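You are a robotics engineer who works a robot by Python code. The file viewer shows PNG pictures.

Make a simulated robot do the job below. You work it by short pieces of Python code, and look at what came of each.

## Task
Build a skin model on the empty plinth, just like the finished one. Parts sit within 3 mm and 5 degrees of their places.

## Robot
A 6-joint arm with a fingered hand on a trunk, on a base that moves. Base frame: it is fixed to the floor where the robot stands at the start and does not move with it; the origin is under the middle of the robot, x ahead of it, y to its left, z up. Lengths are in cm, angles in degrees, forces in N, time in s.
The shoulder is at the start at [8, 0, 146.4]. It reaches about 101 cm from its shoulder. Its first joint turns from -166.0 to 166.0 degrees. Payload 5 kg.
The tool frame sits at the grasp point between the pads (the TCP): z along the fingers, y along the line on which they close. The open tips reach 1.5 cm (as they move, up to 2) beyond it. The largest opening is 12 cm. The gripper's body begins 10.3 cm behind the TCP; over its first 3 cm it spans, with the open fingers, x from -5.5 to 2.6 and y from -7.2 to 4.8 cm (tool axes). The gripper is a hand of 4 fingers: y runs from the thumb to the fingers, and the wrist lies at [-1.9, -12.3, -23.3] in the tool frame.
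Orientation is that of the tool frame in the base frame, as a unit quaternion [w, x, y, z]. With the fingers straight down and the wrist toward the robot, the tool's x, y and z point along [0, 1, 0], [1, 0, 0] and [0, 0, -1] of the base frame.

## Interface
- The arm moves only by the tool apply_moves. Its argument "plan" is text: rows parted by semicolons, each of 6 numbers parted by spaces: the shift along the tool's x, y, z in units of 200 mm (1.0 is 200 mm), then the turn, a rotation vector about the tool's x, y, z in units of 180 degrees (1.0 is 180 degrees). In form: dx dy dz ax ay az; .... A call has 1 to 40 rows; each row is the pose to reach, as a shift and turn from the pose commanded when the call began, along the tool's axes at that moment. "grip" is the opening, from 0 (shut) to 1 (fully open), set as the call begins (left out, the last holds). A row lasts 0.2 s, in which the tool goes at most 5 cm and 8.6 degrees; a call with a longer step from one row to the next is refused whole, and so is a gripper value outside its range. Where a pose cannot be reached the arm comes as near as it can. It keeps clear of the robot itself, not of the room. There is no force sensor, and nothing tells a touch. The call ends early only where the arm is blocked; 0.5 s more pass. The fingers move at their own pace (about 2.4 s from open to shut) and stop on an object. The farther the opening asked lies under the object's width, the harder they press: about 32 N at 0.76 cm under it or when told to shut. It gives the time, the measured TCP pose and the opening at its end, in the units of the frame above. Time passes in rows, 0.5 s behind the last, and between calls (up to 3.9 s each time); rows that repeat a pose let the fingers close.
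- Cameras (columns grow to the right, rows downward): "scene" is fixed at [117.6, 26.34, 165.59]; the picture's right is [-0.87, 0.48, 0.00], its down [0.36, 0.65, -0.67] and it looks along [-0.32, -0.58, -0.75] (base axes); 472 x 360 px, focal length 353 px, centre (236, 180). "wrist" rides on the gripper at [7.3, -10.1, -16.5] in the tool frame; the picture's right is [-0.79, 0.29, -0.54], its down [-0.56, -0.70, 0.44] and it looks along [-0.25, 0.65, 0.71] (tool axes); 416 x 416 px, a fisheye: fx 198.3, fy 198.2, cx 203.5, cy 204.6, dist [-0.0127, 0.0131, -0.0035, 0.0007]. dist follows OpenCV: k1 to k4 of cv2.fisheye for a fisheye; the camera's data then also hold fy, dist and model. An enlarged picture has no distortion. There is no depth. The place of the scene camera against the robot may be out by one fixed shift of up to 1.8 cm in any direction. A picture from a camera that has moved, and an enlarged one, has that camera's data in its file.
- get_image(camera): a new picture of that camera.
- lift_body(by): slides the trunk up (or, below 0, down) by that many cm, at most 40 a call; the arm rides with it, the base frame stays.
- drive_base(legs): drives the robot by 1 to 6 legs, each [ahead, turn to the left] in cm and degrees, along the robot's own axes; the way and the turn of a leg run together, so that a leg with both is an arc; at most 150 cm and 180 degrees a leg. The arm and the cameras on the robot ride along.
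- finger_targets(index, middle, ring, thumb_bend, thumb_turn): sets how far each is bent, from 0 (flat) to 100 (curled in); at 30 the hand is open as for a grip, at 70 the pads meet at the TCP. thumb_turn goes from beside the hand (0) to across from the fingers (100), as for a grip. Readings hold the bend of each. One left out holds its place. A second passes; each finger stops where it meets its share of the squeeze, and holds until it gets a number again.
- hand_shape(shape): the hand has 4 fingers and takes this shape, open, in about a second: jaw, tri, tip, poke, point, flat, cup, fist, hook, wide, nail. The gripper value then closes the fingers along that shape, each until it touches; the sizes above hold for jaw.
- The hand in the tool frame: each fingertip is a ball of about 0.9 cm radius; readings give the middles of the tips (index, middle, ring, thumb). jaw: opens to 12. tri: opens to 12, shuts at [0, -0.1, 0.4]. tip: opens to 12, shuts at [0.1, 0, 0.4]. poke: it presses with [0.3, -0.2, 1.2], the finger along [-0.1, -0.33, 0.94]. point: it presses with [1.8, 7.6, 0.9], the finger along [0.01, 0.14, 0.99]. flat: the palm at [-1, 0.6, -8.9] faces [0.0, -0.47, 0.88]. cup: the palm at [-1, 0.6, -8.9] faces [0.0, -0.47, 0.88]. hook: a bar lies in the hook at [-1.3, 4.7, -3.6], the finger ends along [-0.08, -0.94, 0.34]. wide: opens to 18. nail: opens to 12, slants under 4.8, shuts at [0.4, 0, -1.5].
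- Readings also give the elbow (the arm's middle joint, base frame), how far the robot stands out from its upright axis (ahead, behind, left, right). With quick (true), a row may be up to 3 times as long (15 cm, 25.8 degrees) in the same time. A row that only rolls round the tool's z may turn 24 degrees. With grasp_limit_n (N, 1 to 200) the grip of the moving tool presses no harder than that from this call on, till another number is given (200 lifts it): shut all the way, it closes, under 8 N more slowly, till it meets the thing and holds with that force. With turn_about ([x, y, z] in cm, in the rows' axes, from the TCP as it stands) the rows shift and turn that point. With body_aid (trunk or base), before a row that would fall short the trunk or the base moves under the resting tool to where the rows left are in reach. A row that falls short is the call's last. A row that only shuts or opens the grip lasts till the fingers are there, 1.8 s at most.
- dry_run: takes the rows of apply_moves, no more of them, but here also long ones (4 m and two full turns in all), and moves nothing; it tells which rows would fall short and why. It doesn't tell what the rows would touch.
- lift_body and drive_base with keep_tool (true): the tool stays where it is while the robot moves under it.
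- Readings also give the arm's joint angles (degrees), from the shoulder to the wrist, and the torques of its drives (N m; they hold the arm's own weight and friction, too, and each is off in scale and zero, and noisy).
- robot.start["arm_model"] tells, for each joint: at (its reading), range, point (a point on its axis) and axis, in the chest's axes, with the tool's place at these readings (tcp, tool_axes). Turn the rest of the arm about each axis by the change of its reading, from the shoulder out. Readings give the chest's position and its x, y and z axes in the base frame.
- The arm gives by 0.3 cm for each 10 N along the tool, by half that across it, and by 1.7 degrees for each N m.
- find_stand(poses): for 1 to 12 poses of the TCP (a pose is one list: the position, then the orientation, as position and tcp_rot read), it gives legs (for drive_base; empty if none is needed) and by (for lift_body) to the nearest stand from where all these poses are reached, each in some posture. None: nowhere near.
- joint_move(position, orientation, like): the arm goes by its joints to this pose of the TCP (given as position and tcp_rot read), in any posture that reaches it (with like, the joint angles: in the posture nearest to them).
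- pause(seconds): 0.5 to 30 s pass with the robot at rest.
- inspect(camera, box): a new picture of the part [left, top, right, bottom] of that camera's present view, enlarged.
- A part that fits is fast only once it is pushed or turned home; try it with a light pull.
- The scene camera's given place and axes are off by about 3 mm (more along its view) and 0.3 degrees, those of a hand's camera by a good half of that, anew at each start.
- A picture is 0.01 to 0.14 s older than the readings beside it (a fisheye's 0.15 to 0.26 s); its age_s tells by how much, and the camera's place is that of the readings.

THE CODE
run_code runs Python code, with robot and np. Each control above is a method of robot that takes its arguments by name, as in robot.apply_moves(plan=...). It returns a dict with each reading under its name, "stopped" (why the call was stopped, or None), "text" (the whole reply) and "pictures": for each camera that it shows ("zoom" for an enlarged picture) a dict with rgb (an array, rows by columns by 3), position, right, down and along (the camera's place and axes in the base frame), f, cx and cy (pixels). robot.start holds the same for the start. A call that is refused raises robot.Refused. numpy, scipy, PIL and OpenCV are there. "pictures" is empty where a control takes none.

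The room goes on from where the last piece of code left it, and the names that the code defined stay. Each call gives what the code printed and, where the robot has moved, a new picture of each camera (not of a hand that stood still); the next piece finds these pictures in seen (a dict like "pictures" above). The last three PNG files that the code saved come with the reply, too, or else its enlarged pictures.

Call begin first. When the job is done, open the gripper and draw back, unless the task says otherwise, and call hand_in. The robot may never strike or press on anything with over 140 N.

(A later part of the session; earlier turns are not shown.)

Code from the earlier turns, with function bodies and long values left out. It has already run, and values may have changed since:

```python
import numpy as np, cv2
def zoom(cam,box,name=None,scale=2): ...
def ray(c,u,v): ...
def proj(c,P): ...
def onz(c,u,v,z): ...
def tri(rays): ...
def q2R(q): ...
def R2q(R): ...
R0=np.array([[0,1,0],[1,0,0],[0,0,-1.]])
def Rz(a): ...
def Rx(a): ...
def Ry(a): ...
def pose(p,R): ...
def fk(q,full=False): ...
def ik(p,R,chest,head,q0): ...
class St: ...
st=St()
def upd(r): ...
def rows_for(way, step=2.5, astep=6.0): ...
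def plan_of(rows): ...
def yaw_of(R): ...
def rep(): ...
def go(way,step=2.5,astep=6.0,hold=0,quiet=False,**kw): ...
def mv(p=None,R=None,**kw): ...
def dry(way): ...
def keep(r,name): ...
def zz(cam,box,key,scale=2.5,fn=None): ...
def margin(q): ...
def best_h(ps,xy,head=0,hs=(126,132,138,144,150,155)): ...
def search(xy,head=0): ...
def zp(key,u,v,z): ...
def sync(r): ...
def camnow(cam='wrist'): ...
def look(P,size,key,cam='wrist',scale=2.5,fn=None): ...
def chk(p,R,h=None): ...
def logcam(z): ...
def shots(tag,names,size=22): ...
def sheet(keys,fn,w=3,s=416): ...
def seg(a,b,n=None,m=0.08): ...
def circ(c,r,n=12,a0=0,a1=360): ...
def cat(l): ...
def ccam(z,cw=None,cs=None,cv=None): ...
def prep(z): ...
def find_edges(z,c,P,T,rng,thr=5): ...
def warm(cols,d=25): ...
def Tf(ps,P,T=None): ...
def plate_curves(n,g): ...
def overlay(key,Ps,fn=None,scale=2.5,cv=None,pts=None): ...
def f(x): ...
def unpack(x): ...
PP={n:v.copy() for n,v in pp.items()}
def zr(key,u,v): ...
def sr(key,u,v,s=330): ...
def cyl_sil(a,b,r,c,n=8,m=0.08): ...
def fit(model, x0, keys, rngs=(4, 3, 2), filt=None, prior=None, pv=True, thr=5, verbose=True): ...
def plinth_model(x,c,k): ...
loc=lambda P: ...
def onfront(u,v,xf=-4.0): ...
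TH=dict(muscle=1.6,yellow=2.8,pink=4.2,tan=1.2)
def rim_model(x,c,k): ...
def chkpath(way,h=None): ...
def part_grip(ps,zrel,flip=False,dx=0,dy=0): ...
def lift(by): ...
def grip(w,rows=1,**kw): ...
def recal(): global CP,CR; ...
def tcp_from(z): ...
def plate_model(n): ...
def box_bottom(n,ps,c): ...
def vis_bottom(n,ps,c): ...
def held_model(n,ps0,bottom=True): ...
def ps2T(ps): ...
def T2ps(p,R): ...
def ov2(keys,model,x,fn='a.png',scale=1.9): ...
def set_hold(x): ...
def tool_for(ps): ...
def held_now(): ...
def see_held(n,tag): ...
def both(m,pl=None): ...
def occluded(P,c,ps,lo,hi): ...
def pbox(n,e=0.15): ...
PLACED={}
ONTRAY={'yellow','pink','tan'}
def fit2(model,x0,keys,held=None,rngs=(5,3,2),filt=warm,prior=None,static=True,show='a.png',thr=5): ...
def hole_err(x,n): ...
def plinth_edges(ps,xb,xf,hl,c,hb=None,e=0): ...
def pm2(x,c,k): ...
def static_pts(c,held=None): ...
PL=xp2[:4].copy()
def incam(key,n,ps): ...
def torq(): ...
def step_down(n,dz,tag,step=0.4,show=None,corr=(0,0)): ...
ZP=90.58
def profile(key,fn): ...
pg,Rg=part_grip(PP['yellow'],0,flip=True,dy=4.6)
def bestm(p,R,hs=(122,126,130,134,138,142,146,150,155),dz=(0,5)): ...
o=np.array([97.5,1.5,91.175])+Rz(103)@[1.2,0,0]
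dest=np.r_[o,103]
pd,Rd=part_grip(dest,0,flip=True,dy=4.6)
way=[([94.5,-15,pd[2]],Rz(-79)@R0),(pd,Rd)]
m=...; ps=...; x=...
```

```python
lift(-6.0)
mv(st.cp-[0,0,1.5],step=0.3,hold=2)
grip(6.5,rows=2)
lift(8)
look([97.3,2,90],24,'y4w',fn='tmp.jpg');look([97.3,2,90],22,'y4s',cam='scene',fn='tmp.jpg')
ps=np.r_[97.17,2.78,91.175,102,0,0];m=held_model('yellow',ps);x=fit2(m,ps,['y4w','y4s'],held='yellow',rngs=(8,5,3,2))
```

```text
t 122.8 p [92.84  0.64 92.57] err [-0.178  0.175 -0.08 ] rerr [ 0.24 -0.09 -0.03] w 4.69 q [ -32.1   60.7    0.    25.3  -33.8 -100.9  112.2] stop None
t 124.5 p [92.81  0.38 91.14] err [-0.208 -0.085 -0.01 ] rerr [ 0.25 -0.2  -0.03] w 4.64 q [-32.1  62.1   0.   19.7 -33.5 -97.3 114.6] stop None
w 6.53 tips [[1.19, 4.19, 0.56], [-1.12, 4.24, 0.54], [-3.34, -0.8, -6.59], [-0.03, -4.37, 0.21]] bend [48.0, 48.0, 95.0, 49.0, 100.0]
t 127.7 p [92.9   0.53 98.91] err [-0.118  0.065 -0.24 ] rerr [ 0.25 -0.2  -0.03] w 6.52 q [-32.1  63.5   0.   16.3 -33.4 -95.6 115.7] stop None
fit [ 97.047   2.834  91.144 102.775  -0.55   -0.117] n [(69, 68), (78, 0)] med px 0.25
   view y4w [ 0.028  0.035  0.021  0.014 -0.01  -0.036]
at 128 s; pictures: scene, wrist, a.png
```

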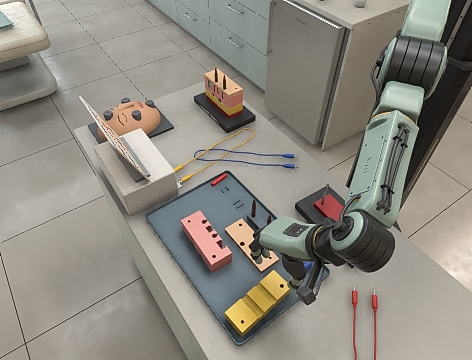

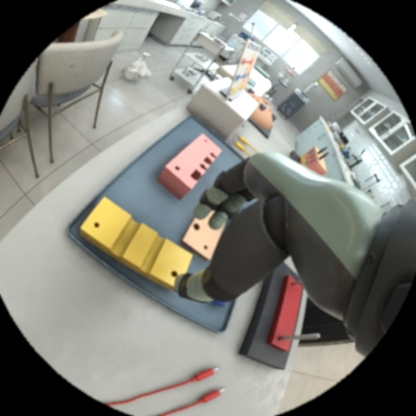

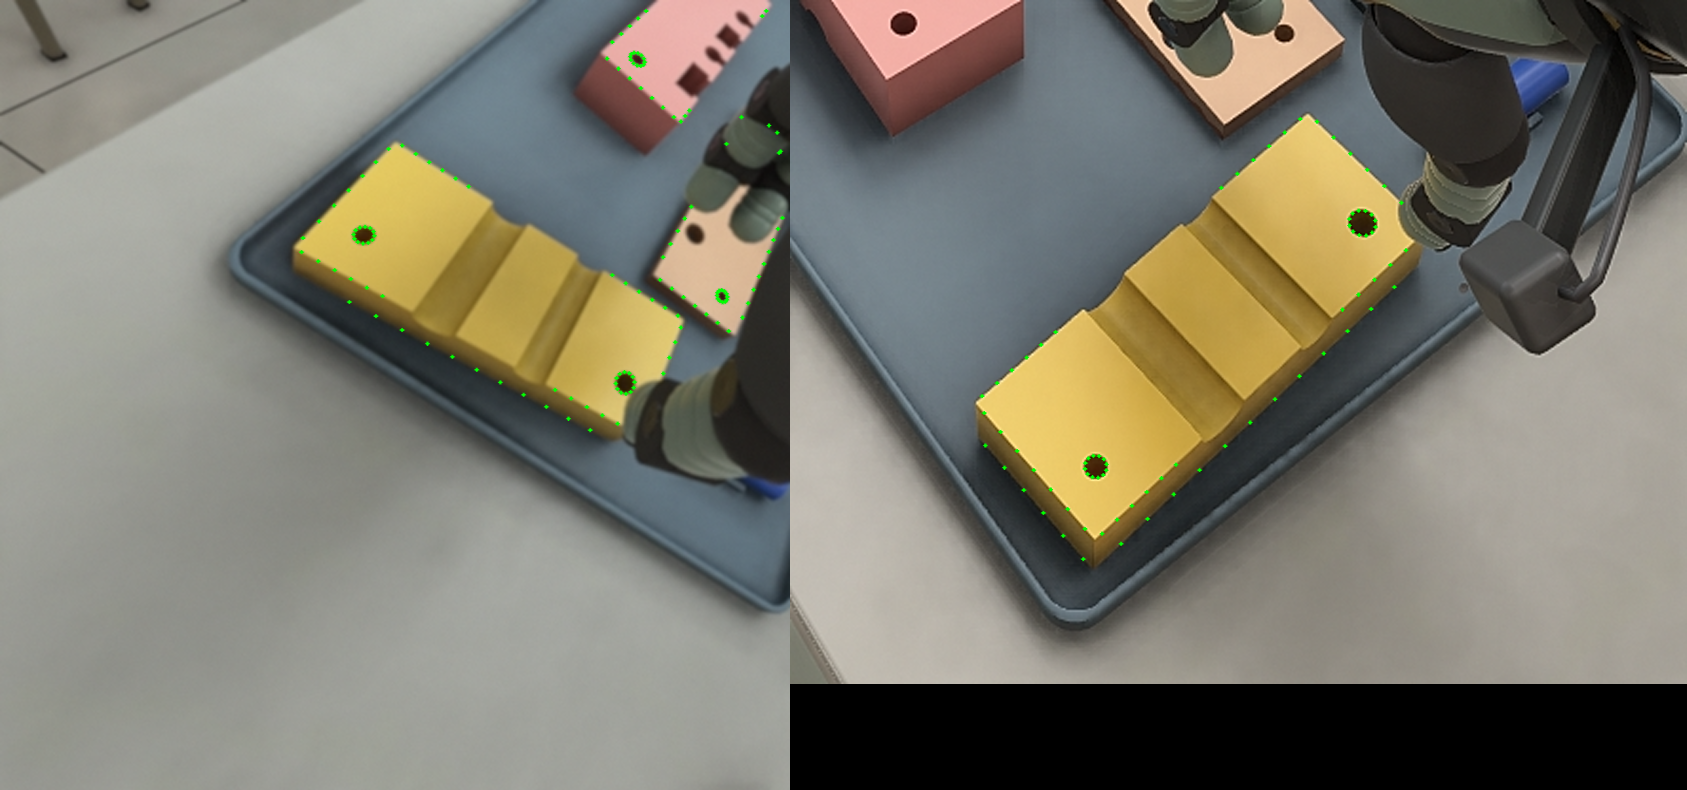

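```python
PP['yellow']=np.r_[x[:2],91.175,x[3]]
lift(155.1-st.chest[2])
pg,Rg=part_grip(PP['yellow'],0,dy=0.25);print(pg,st.chest)
way=[([90,-2,112],Rz(-50)@R0),([90,-2,118],Rz(20)@R0),([93,0,122],Rz(80)@R0),([pg[0],pg[1],124],Rg)]
if chkpath(way):
    go(way,hold=1,astep=7.5); lift(-28)
    mv([pg[0],pg[1]-0.1,93.5],Rg,step=1,hold=3);print(st.r['fingertips'],st.chest)
    logcam(look([97.5,1.5,91],20,'y5'))
```

```text
t 129.3 p [ 92.81   0.47 107.07] err [-0.208  0.005 -0.33 ] rerr [ 0.25 -0.2  -0.03] w 6.52 q [-32.1  63.4   0.   16.1 -33.3 -95.3 115.9] stop None
[97.068  1.609 91.175] [ 23.71 -31.65 155.21]
path margin 8.8 err 0.0 end q [-12.  68.   0.  36.  37. -98. -79.]
t 135.4 p [ 96.76   1.55 123.97] err [-0.308 -0.059 -0.03 ] rerr [ 0.23  0.03 -0.03] w 6.52 q [-11.5  66.6   0.   37.6  37.6 -99.  -78.3] stop None
t 139.0 p [96.73  1.62 96.02] err [-0.338  0.011  0.02 ] rerr [ 0.24 -0.09 -0.03] w 6.52 q [-11.5  66.8   0.   37.4  37.6 -98.8 -78.2] stop None
t 140.3 p [96.88  1.49 93.52] err [-0.188 -0.019  0.02 ] rerr [ 0.24 -0.09 -0.03] w 6.52 q [-11.5  65.7   0.   35.4  37.4 -96.4 -80.2] stop None
[[1.19, 4.19, 0.56], [-1.12, 4.24, 0.54], [-3.32, -0.76, -6.46], [-0.03, -4.37, 0.21]] [ 23.62 -31.8  127.07]
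cam in tool (meas) [  7.359  -9.943 -16.395] (cmd) [  7.592  -9.977 -16.36 ] rot meas [-0.02  0.07  0.04] cmd [-0.23 -0.07  0.07]
at 140 s; pictures: scene, wrist, y5.png
```

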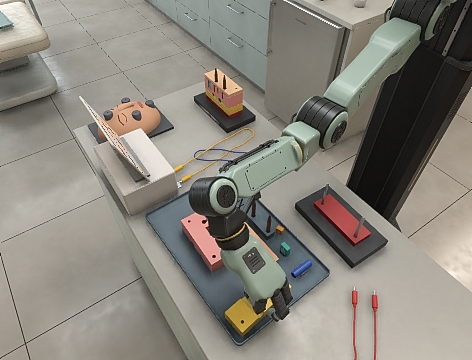

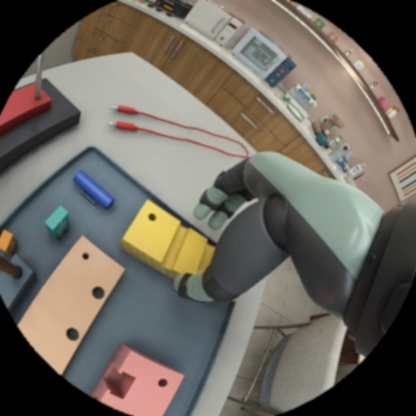

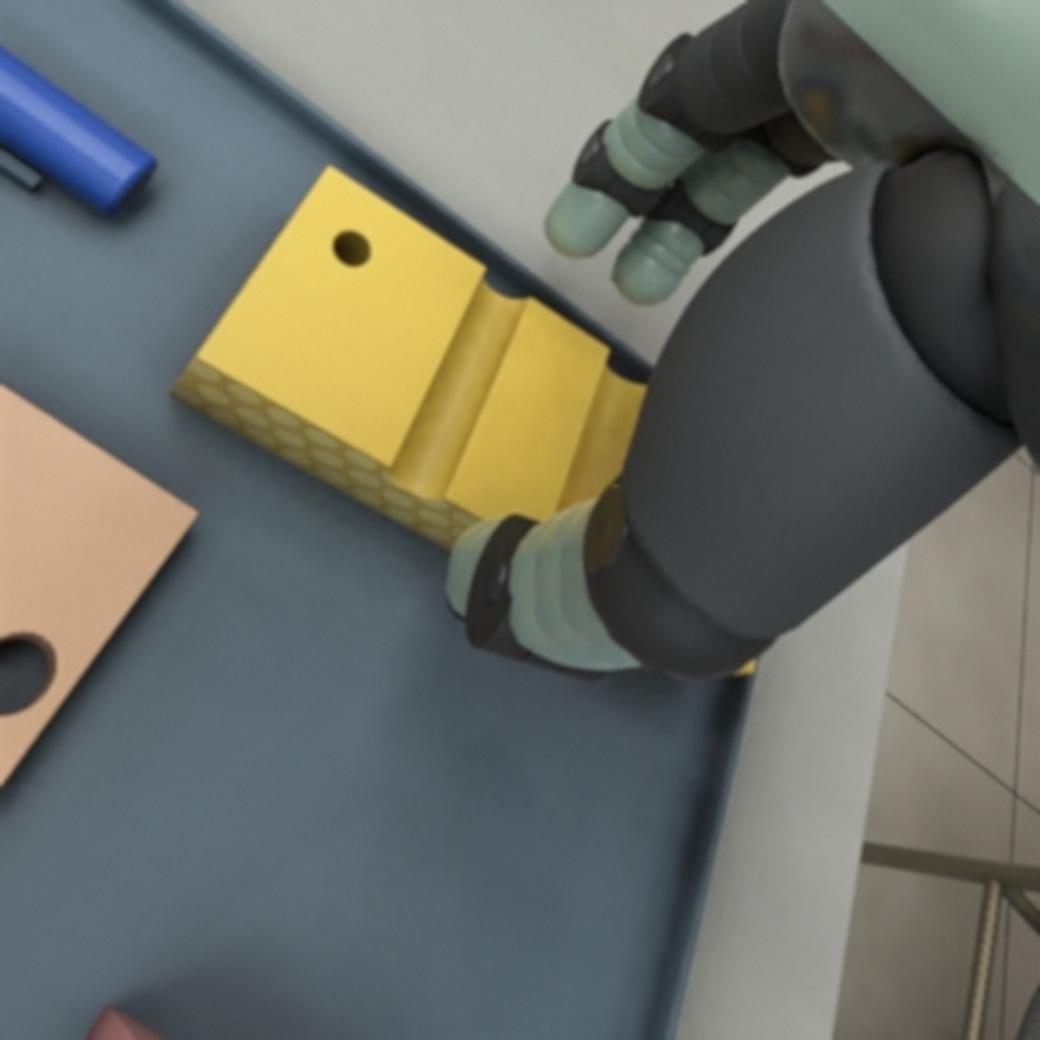

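```python
st.cp=st.cp+[-0.25,0,0]
mv([pg[0],pg[1]-0.05,90.75],Rg,step=0.6,hold=2)
r=grip(0,rows=3,grasp_limit_n=18);rep()
mv(st.cp+[0,0,3],step=0.6,hold=3);print(st.r['fingertips'],st.r['width'])
logcam(look([97.5,1.4,92],22,'y6w',fn='tmp.jpg'));look([97.5,2,93],20,'y6s',cam='scene',fn='tmp.jpg')
ps=np.r_[PP['yellow']+[0,0,3,0],0,0];m=held_model('yellow',ps);x=fit2(m,ps,['y6w','y6s'],held='yellow',rngs=(8,5,3,2),show=None);set_hold(x);incam('y6w','yellow',x)
lift(155.1-st.chest[2])
tp,tR=tool_for(np.r_[PL[:2],106,PL[3]]);print(tp)
way=[([85,-2,117],Rz(60)@R0),([tp[0]+3,tp[1],111],tR),(tp,tR)]
if chkpath(way):
    go(way,hold=1);mv(tp-[0,0,1.6],step=0.7,hold=3)
    ps=see_held('yellow','y7');m=held_model('yellow',ps);x=fit2(m,ps,['y7w','y7s'],held='yellow',rngs=(8,5,3,2));hole_err(x,'yellow');incam('y7w','yellow',x)
```

```text
t 141.8 p [97.09  1.51 90.81] err [ 0.022 -0.049  0.06 ] rerr [ 0.24 -0.09 -0.03] w 6.47 q [-11.4  66.2   0.   29.8  37.2 -92.4 -83.3] stop None
w 5.0 tips [[1.06, 3.38, 0.41], [-1.15, 3.35, 0.54], [-3.29, -0.72, -7.49], [0.01, -3.57, 0.34]] bend [54.0, 54.0, 100.0, 54.0, 100.0]
t 143.7 p [97.08  1.53 90.76] err [ 0.012 -0.029  0.01 ] rerr [ 0.13 -0.1  -0.03] w 5.0 q [-11.5  66.2   0.   29.9  37.1 -92.4 -83.3] stop None
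t 145.5 p [96.95  1.46 93.72] err [-0.118 -0.099 -0.03 ] rerr [ 0.23  0.03 -0.03] w 4.98 q [-11.4  66.5   0.   34.3  37.3 -96.2 -80.4] stop None
[[1.06, 3.38, 0.41], [-1.27, 3.35, 0.5], [-3.32, -0.5, -7.8], [0.01, -3.57, 0.34]] 4.98
cam in tool (meas) [  7.289  -9.982 -16.603] (cmd) [  7.439 -10.114 -16.53 ] rot meas [ 0.04 -0.05  0.09] cmd [-0.19 -0.08  0.12]
fit [ 97.06    2.742  94.173 102.329   0.03    0.689] n [(42, 31), (48, 0)] med px 0.14
   view y6w [ 0.016  0.05   0.143  0.016 -0.025 -0.069]
in hand [-0.253  1.156 -0.423] [ 0.666 -0.179 -0.446]
y6w [-0.208  1.014 -0.375] [ 0.195 -0.473 -0.893]
t 150.0 p [ 97.1    1.48 121.69] err [ 0.032 -0.079 -0.09 ] rerr [ 0.23  0.03 -0.03] w 4.98 q [-11.4  66.6   0.   34.2  37.3 -96.2 -80.4] stop None
[ 67.715  -6.049 105.577]
path margin 14.1 err 0.0 end q [-38.  -3.   0. 125. -22. -92.  32.]
t 154.8 p [ 67.73  -5.99 105.47] err [ 0.015  0.059 -0.107] rerr [ 0.2  -0.31  0.06] w 4.97 q [-37.8  -3.    0.  124.7 -22.5 -91.2  31.8] stop None
t 156.1 p [ 67.8   -5.95 103.84] err [ 0.085  0.099 -0.137] rerr [ 0.2  -0.31  0.06] w 4.91 q [-37.7  -3.9   0.  122.8 -22.4 -88.6  32.8] stop None
cam in tool (meas) [  7.249 -10.165 -16.518] (cmd) [  7.281 -10.174 -16.346] rot meas [0.05 0.04 0.  ] cmd [-0.28  0.21 -0.06]
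fit [ 68.905  -6.201 104.288   3.931   1.575   0.437] n [(41, 91), (66, 0)] med px 0.16
   view y7w [ 0.03  -0.051  0.009 -0.036 -0.029  0.003]
hole err big [-0.006  0.084 11.077] small [ 0.008  0.088 10.742] tilt [1.575 0.437]
y7w [-0.217  1.073 -0.358] [ 1.73   0.001 -0.563]
at 156 s; pictures: scene, wrist, a.png
```

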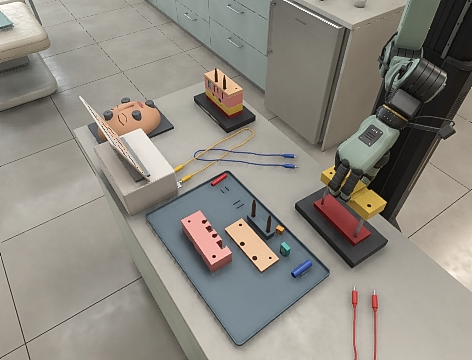

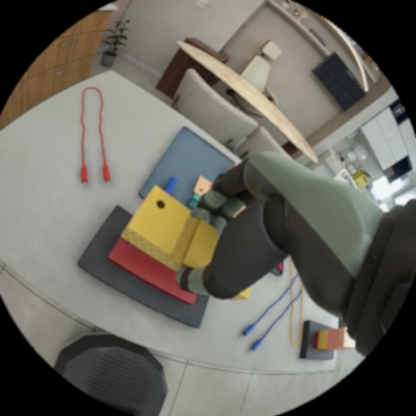

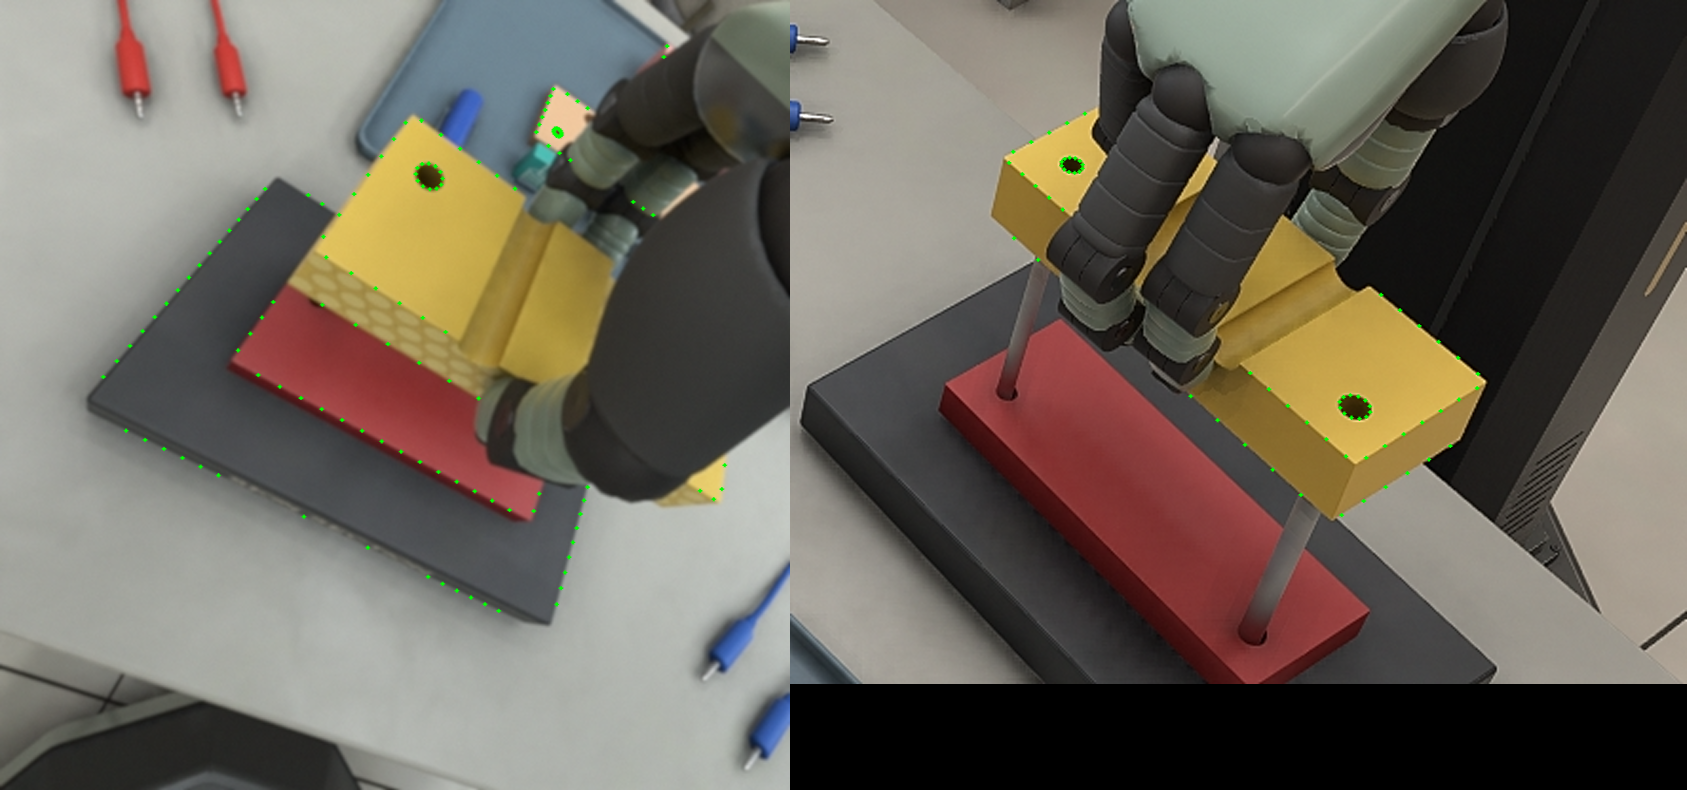

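```python
def align(n,x,zb,tag,show=None):
    set_hold(x);mv(*tool_for(np.r_[PL[:2],zb+TH[n],PL[3]]),step=0.4,astep=0.7,hold=3)
    ps=see_held(n,tag);m=held_model(n,ps);x=fit2(m,ps,[tag+'w',tag+'s'],held=n,show=show);hole_err(x,n);incam(tag+'w',n,x);return x
x=align('yellow',x,101.0,'y8')
x=align('yellow',x,100.75,'y9',show='a.png')
```

```text
in hand [-0.244  1.173 -0.312] [ 2.269  0.143 -0.37 ]
t 157.4 p [ 67.81  -6.06 103.4 ] err [ 0.109  0.005 -0.076] rerr [0.48 0.08 0.06] w 4.91 q [-38.5  -3.7   0.  121.8 -23.7 -88.8  32.9] stop None
cam in tool (meas) [  7.348 -10.213 -16.514] (cmd) [  7.198 -10.101 -16.506] rot meas [ 0.01 -0.06  0.  ] cmd [ 0.05  0.42 -0.06]
fit [ 68.88   -6.276 103.836   4.969   0.068   0.457] n [(37, 98), (66, 0)] med px 0.15
   view y8w [ 0.032 -0.016  0.035 -0.022 -0.046 -0.056]
hole err big [-0.15  -0.062 10.467] small [ 0.081 -0.06  10.445] tilt [0.068 0.457]
y8w [-0.232  1.082 -0.355] [1.603 0.138 0.454]
in hand [-0.312  1.161 -0.345] [2.375 0.571 0.742]
t 158.5 p [ 67.81  -5.9  103.08] err [ 0.094  0.076 -0.1  ] rerr [ 0.01 -0.08 -0.04] w 4.91 q [-39.5  -3.7   0.  120.9 -25.5 -88.5  34.9] stop None
cam in tool (meas) [  7.264 -10.231 -16.364] (cmd) [  7.346 -10.151 -16.252] rot meas [-0.    0.06  0.04] cmd [-0.08  0.06  0.09]
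fit [ 68.886  -6.192 103.445   3.483  -0.289  -0.103] n [(39, 110), (66, 0)] med px 0.16
   view y9w [ 0.104 -0.072  0.006 -0.025 -0.087  0.005]
hole err big [ 0.043  0.003 10.034] small [-0.037  0.004 10.095] tilt [-0.289 -0.103]
y9w [-0.23   1.089 -0.352] [1.681 0.142 0.35 ]
at 159 s; pictures: scene, wrist, a.png
```

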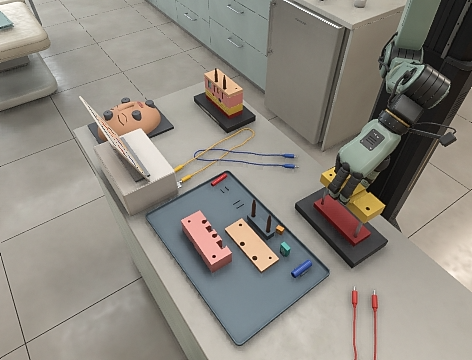

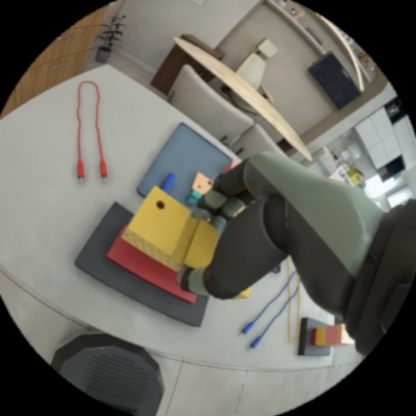

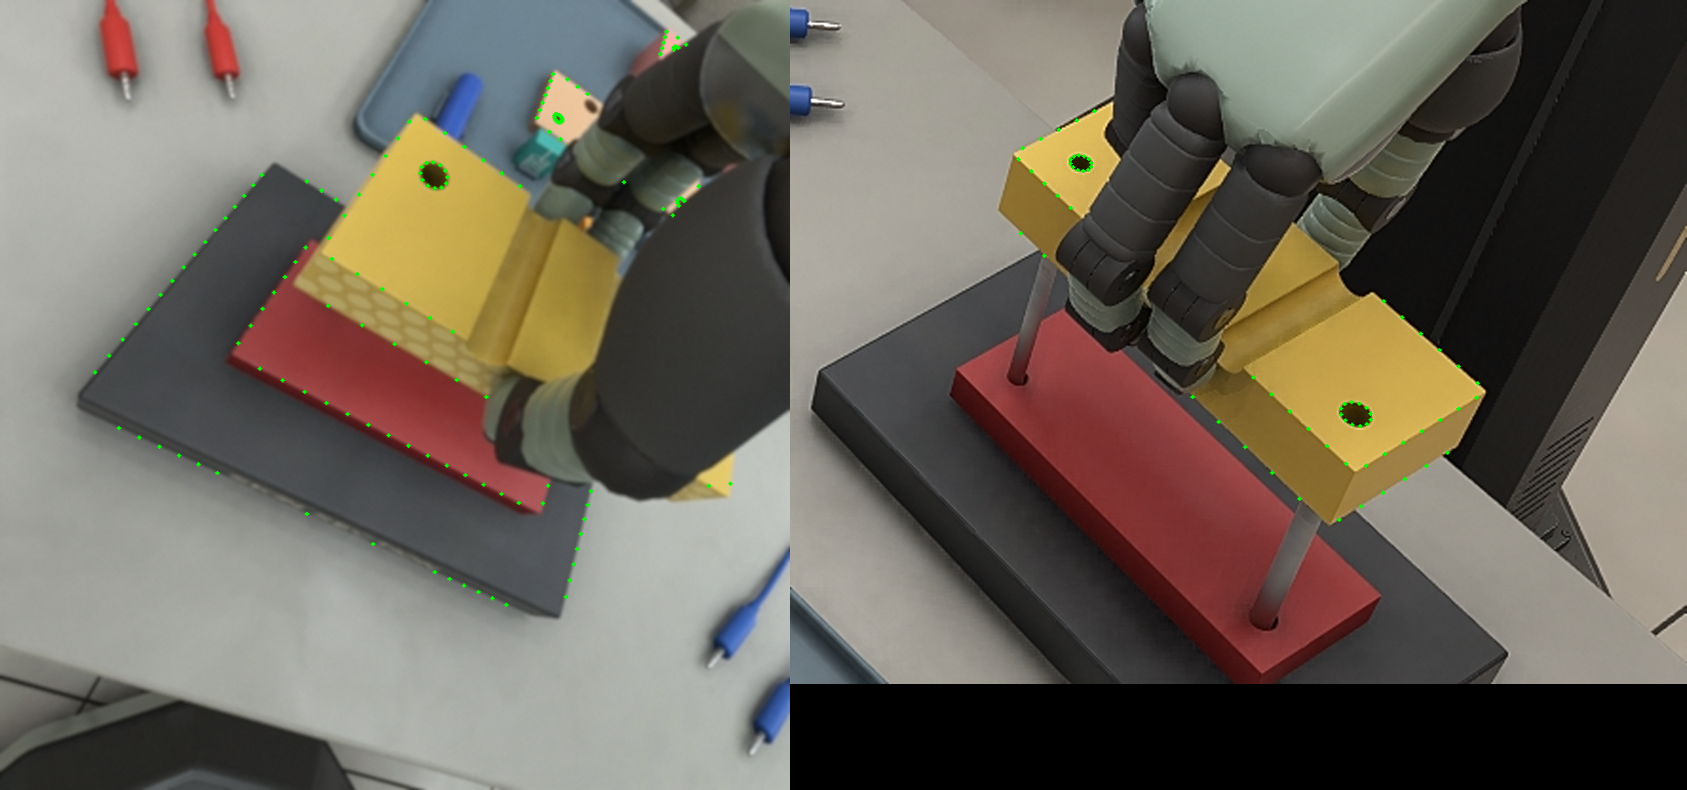

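```python
def descend(n,x,zbot,tag,steps=(1.7,3.0,3.0,3.0),rest=0.45):
    for i,dz in enumerate(steps):
        d=min(dz,x[2]-TH[n]-zbot-rest)
        if d<0.05: break
        set_hold(x);z0=x[2]
        x=step_down(n,d,tag+str(i),step=0.2 if i==0 else 0.35,show='a.png')
        if abs(x[2]-(z0-d))>0.25 or max(abs(x[4:]))>2: print('CHECK');break
    return x
x=descend('yellow',x,ZP+1.6,'yd')
```

```text
in hand [-0.289  1.159 -0.24 ] [2.078 0.493 0.36 ]
t 160.8 p [ 67.8   -5.95 101.3 ] err [ 0.084  0.026 -0.18 ] rerr [ 0.17 -0.24  0.04] w 4.88 q [-39.4  -4.6   0.  118.9 -25.5 -85.8  36. ] stop None
[ 1.74  8.54 -2.06 11.65 -0.76  1.48  0.29]
cam in tool (meas) [  7.399 -10.148 -16.437] (cmd) [  7.377 -10.14  -16.233] rot meas [ 0.11 -0.09  0.03] cmd [-0.13  0.07 -0.01]
fit [ 68.883  -6.184 101.803   3.312  -0.413  -0.334] n [(41, 107), (67, 0)] med px 0.17
   view yd0w [ 0.217 -0.037 -0.05  -0.036 -0.137  0.024]
hole err big [0.07  0.004 8.378] small [-0.046  0.005  8.468] tilt [-0.413 -0.334]
yd0w [-0.19   1.075 -0.357] [ 1.522 -0.032  0.057]
in hand [-0.284  1.157 -0.299] [1.941 0.273 0.185]
t 163.1 p [67.92 -5.88 98.48] err [ 0.204  0.096 -0.   ] rerr [ 0.17 -0.07  0.04] w 4.88 q [-39.4  -5.6   0.  114.8 -25.7 -81.3  38.3] stop None
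[ 1.1   7.7  -1.99 12.95 -0.8   1.94  0.38]
cam in tool (meas) [  7.281 -10.371 -16.385] (cmd) [  7.313 -10.191 -16.391] rot meas [ 0.07  0.01 -0.02] cmd [-0.02  0.18 -0.06]
fit [68.903 -6.139 98.86   3.225 -0.158 -0.356] n [(38, 96), (61, 0)] med px 0.19
   view yd1w [ 0.128 -0.133  0.05  -0.08  -0.009  0.026]
hole err big [0.104 0.06  5.461] small [-0.03   0.061  5.499] tilt [-0.158 -0.356]
yd1w [-0.175  1.066 -0.354] [ 1.704 -0.016 -0.032]
in hand [-0.242  1.18  -0.358] [2.194 0.237 0.095]
t 165.4 p [67.81 -5.91 95.31] err [ 0.094  0.066 -0.17 ] rerr [ 0.01 -0.08  0.04] w 4.88 q [-39.6  -6.4   0.  110.4 -26.3 -76.6  40.7] stop None
[-1.94  8.73 -2.76 12.18 -0.54  1.77  0.53]
cam in tool (meas) [  7.262 -10.17  -16.443] (cmd) [  7.323 -10.102 -16.261] rot meas [0.05 0.13 0.05] cmd [-0.03  0.14  0.01]
fit [68.824 -6.142 95.767  3.852 -1.116 -0.255] n [(37, 82), (60, 0)] med px 0.2
   view yd2w [ 0.07  -0.028 -0.109 -0.02  -0.051 -0.047]
hole err big [-0.049  0.016  2.27 ] small [-0.052  0.018  2.506] tilt [-1.116 -0.255]
yd2w [-0.206  1.102 -0.311] [0.613 0.113 0.478]
in hand [-0.237  1.1   -0.266] [1.246 0.384 0.732]
t 166.1 p [67.75 -5.94 94.92] err [ 0.034  0.036 -0.223] rerr [ 0.01 -0.08  0.04] w 4.88 q [-39.6  -6.5   0.  109.8 -26.3 -76.1  41. ] stop None
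[-1.13  8.47 -2.86 12.53 -0.54  1.72  0.53]
cam in tool (meas) [  7.415 -10.241 -16.481] (cmd) [  7.452 -10.236 -16.245] rot meas [-0.    0.02 -0.04] cmd [-0.08  0.02 -0.07]
fit [68.838 -6.138 95.389  3.819 -1.132 -0.207] n [(37, 82), (59, 0)] med px 0.23
   view yd3w [ 0.212 -0.057  0.053 -0.114 -0.128  0.06 ]
hole err big [-0.034  0.018  1.89 ] small [-0.043  0.02   2.129] tilt [-1.132 -0.207]
yd3w [-0.198  1.107 -0.304] [ 0.313 -0.041  0.337]
at 166 s; pictures: scene, wrist, a.png
```

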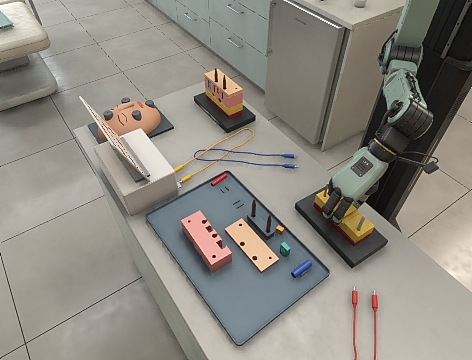

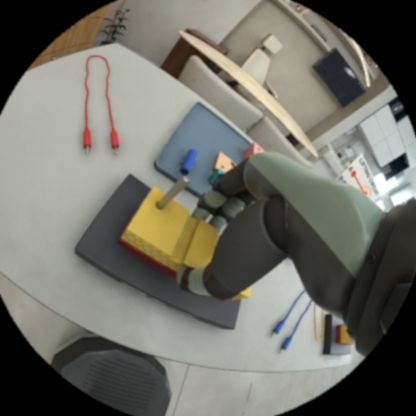

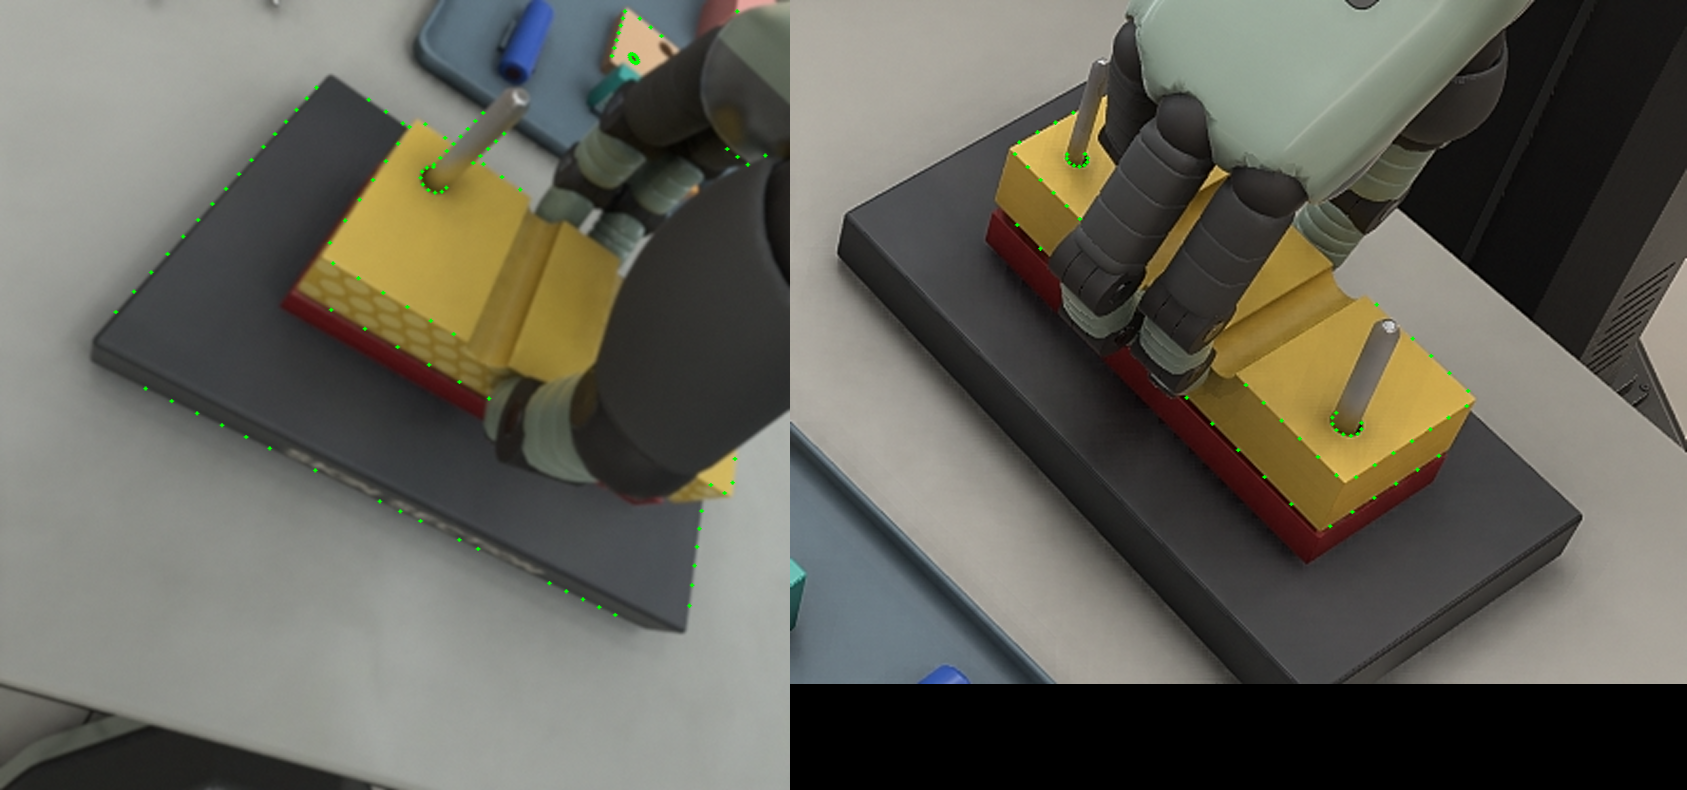

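```python
mv(st.cp-[0,0,0.42],step=0.2,hold=2)
grip(7.2,rows=2)
mv(st.cp+[0,0,9],step=1.5)
mv([72,-13,110],Rz(4)@R0,hold=3)
look(Tf(PL,np.array([-1.2,0,4.])),22,'y10w',fn='tmp.jpg');look(Tf(PL,np.array([-1.2,0,4.])),20,'y10s',cam='scene',fn='tmp.jpg')
ps=np.r_[PL[:2],ZP+4.4,PL[3],0,0];m=held_model('yellow',ps)
x=fit2(m,ps,['y10w','y10s'],held='yellow');hole_err(x,'yellow');PLACED['yellow']=x.copy()
look([83,-1,89],12,'b0w');look([83,-1,89],9,'b0s',cam='scene')
```

```text
t 167.2 p [67.87 -5.86 94.65] err [ 0.154  0.116 -0.073] rerr [ 0.01 -0.08  0.04] w 4.88 q [-39.5  -6.5   0.  109.1 -26.3 -75.4  41.3] stop None
w 7.14 tips [[1.12, 4.53, 0.49], [-1.13, 4.5, 0.39], [-3.29, -0.78, -6.57], [0.0, -4.68, 0.29]] bend [46.0, 46.0, 95.0, 46.0, 100.0]
t 170.5 p [ 67.89  -5.85 103.49] err [ 0.174  0.126 -0.233] rerr [ 0.26 -0.32 -0.04] w 7.15 q [-39.6  -3.4   0.  121.5 -25.5 -89.3  34.7] stop None
t 172.2 p [ 72.12 -12.92 109.88] err [ 0.12  0.08 -0.12] rerr [ 0.25 -0.23 -0.11] w 7.15 q [-23.1  -0.5   0.  130.5 -14.4 -95.1  18.7] stop None
fit [68.886 -6.141 94.973  3.292 -0.063  0.193] n [(67, 133), (72, 0)] med px 0.26
   view y10w [ 0.14  -0.16  -0.038 -0.027 -0.018  0.038]
hole err big [0.053 0.066 1.587] small [-0.067  0.067  1.598] tilt [-0.063  0.193]
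at 172 s; pictures: scene, wrist, a.png, b0w.png, b0s.png
```

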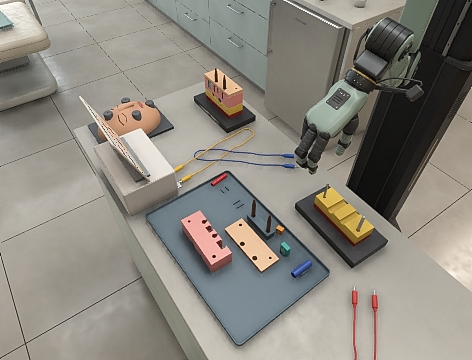

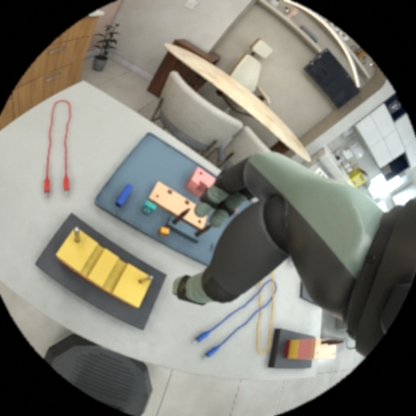

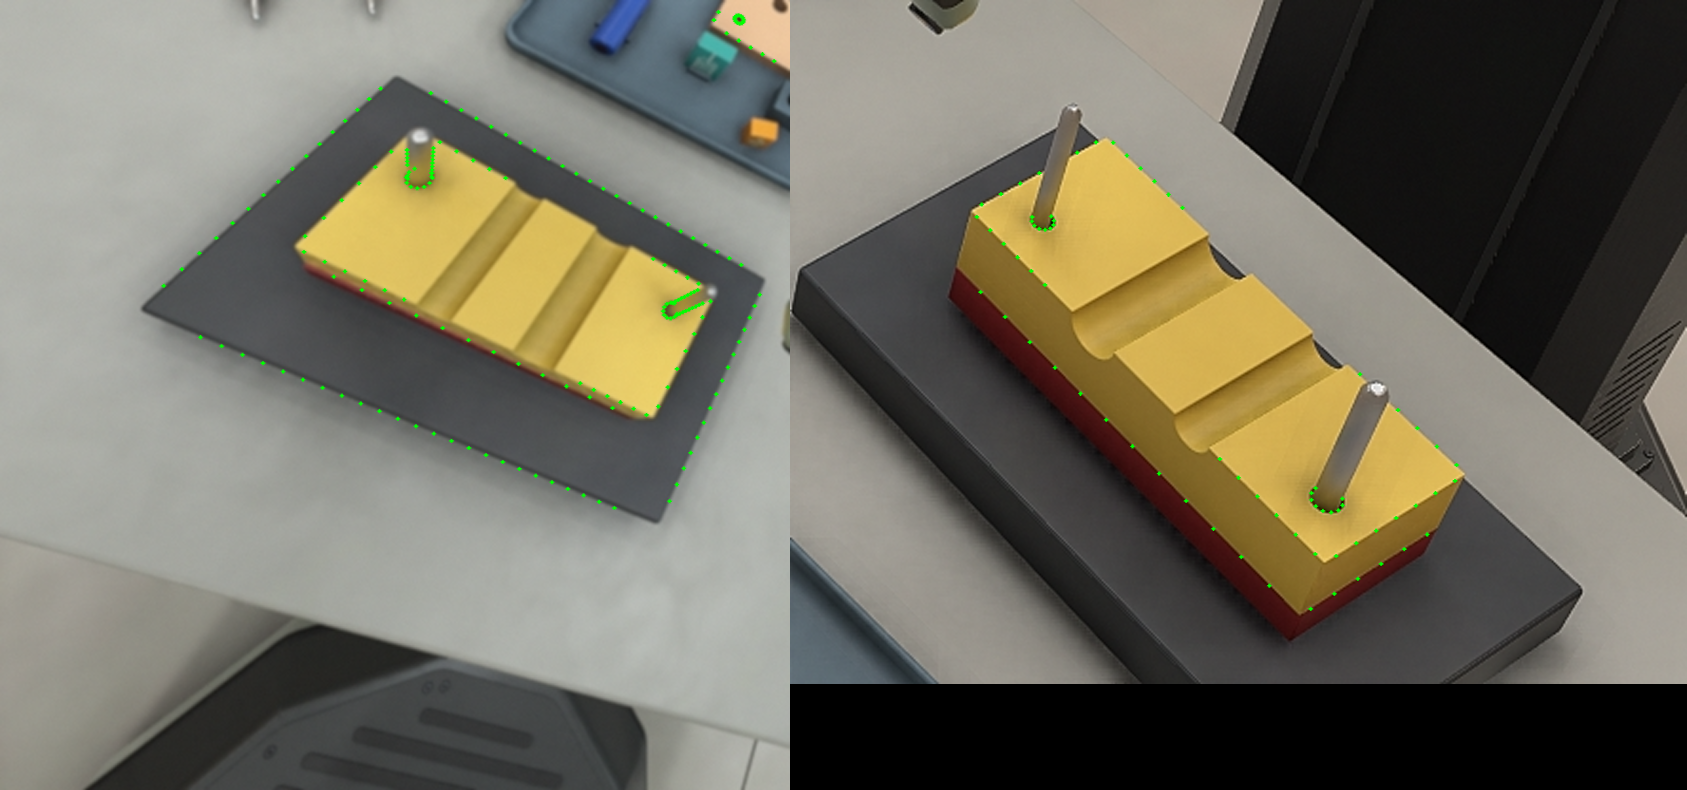

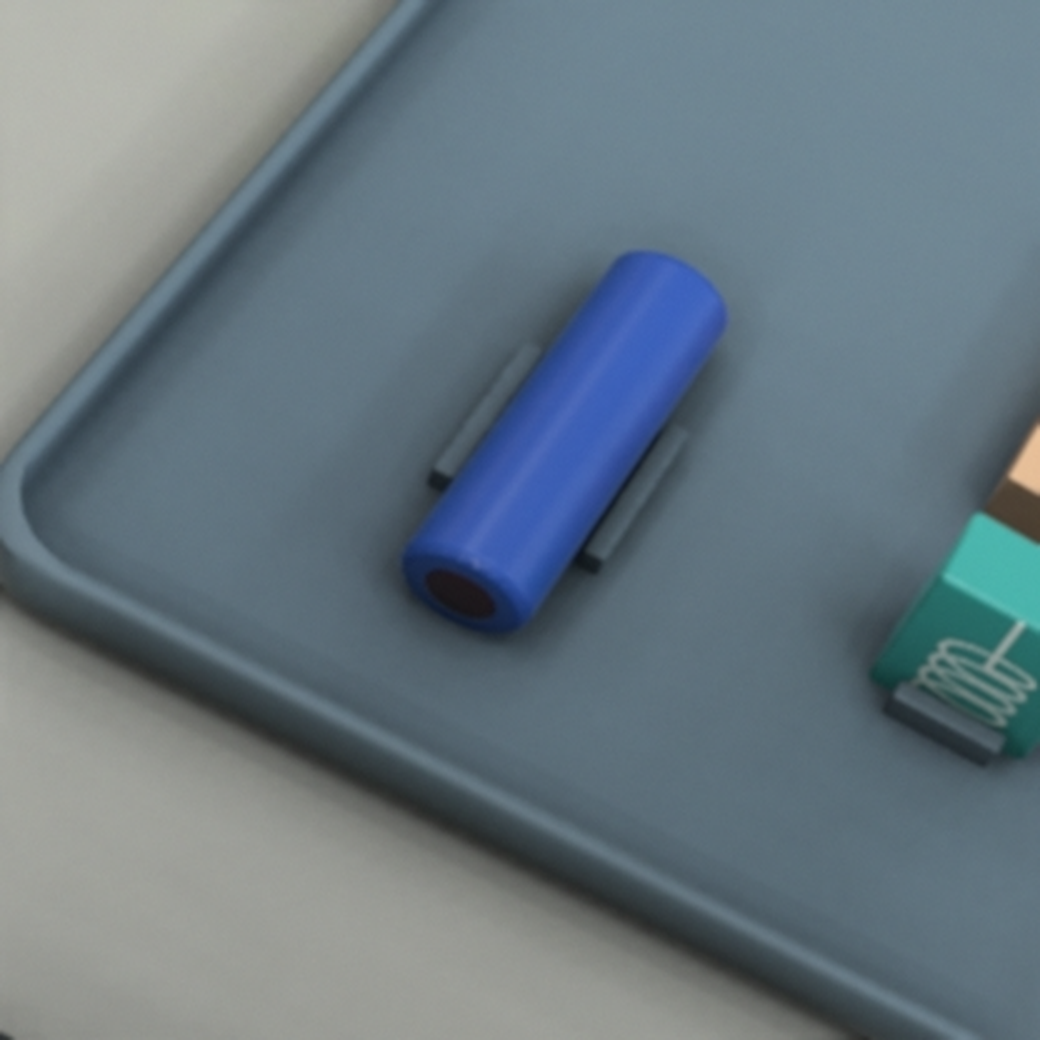

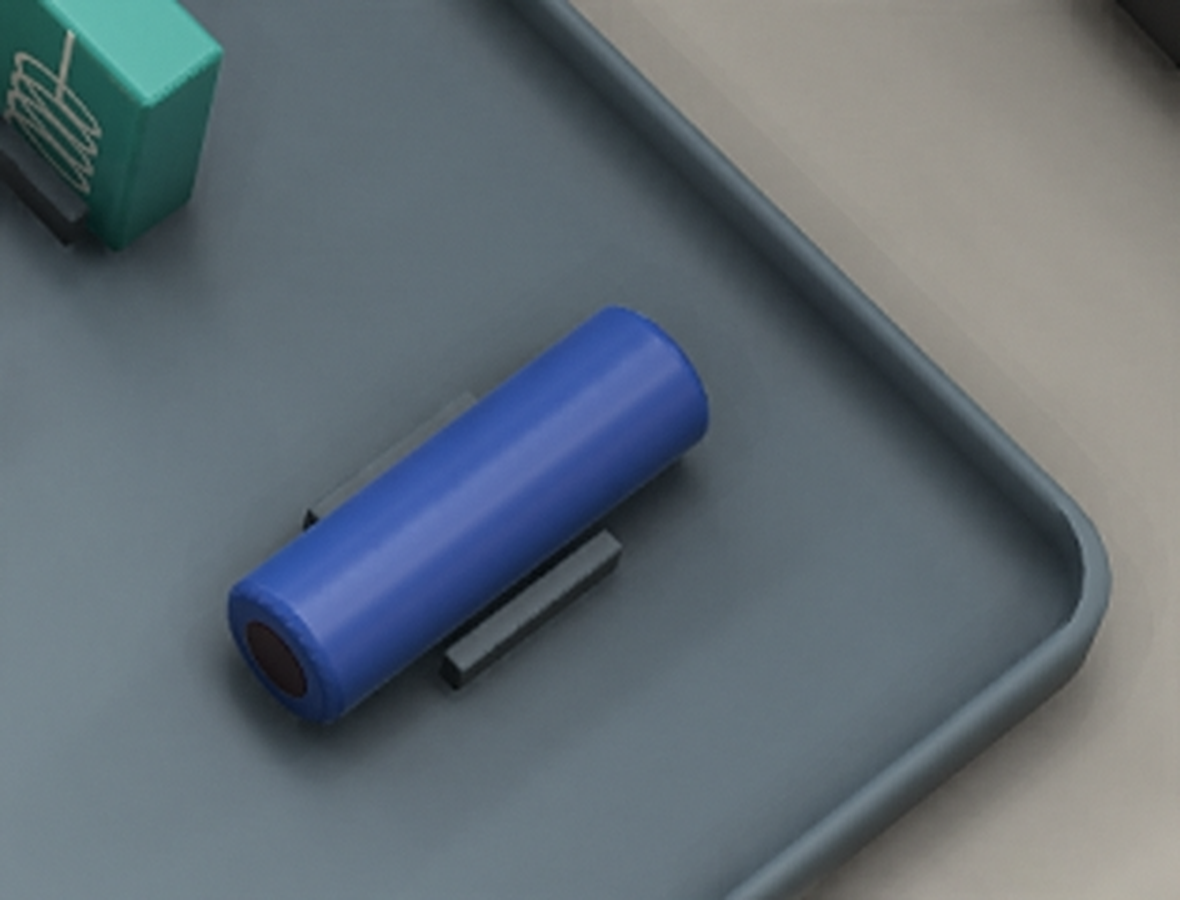

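```python
def ves_model(x,c,k,rd=None):
    # x: cx,cy,cz,yaw,pitch,r,halfL,rdisc
    ax=Rz(x[3])@Ry(x[4])@[1,0,0];p=np.array(x[:3]);r,hl,rd=x[5:8]
    l=[cyl_sil(p-ax*hl,p+ax*hl,r,c,12,0.06)]
    s=np.sign((c['position']-p)@ax);e1=np.cross([0,0,1],ax);e1/=np.linalg.norm(e1);e2=np.cross(ax,e1)
    t=np.linspace(0,2*np.pi,16,endpoint=False)[:,None]
    l.append((p+s*ax*hl+rd*(np.cos(t)*e1+np.sin(t)*e2),-np.sin(t)*e1+np.cos(t)*e2))
    v=c['position']-p;v=v-ax*(v@ax);v/=np.linalg.norm(v);w=np.cross(ax,v);t=np.radians(np.linspace(-45,45,8))[:,None]
    ch=0.04
    l.append((p-s*ax*(hl-ch)+(r-ch)*(np.cos(t)*v+np.sin(t)*w),-np.sin(t)*v+np.cos(t)*w))
    l.append((p+s*ax*(hl-ch)+(r-ch)*(-np.cos(t)*v+np.sin(t)*w),np.sin(t)*v+np.cos(t)*w))
    return cat(l)
blueish=lambda cols: np.maximum(cols[0][:,2]-cols[0][:,0],cols[1][:,2]-cols[1][:,0])>35
a=zp('b0s',276,657,89.25);b=zp('b0w',461,593,89.25);print(a,b,np.linalg.norm(a-b))
d=a-b;x0=np.r_[(a+b)/2,np.degrees(np.arctan2(d[1],d[0])),0,0.88,2.75,0.5]
xb=fit(ves_model,x0,['b0w','b0s'],rngs=(6,4,3),filt=blueish,prior=[1,1,1,10,.01,1,1,1]);ov2(['b0w','b0s'],ves_model,xb)
def groove_model(x,c,k):
    return Tf(PLACED['yellow'],*cat([seg([-4,y,0],[1.6,y,0],10) for y in (x[0]-x[1],x[0]+x[1],x[2]-x[3],x[2]+x[3])]))
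print(fit(groove_model,[2.4,.7,-1.9,.95],['y10w','y10s'],rngs=(5,3,2)))
a=zp('S_red',353,410,88.97);print(a)
```

```text
[86.717 -0.078 89.25 ] [80.987 -0.881 89.25 ] 5.785579488230766
fit [83.849 -0.468 89.228  8.089  0.001  0.844  2.676  0.39 ] n [41, 41] med px 0.2
fit [ 2.202  0.703 -1.994  0.898] n [40, 40] med px 0.06
[ 2.202  0.703 -1.994  0.898]
[ 90.849 -34.837  88.97 ]
at 172 s; pictures: a.png
```

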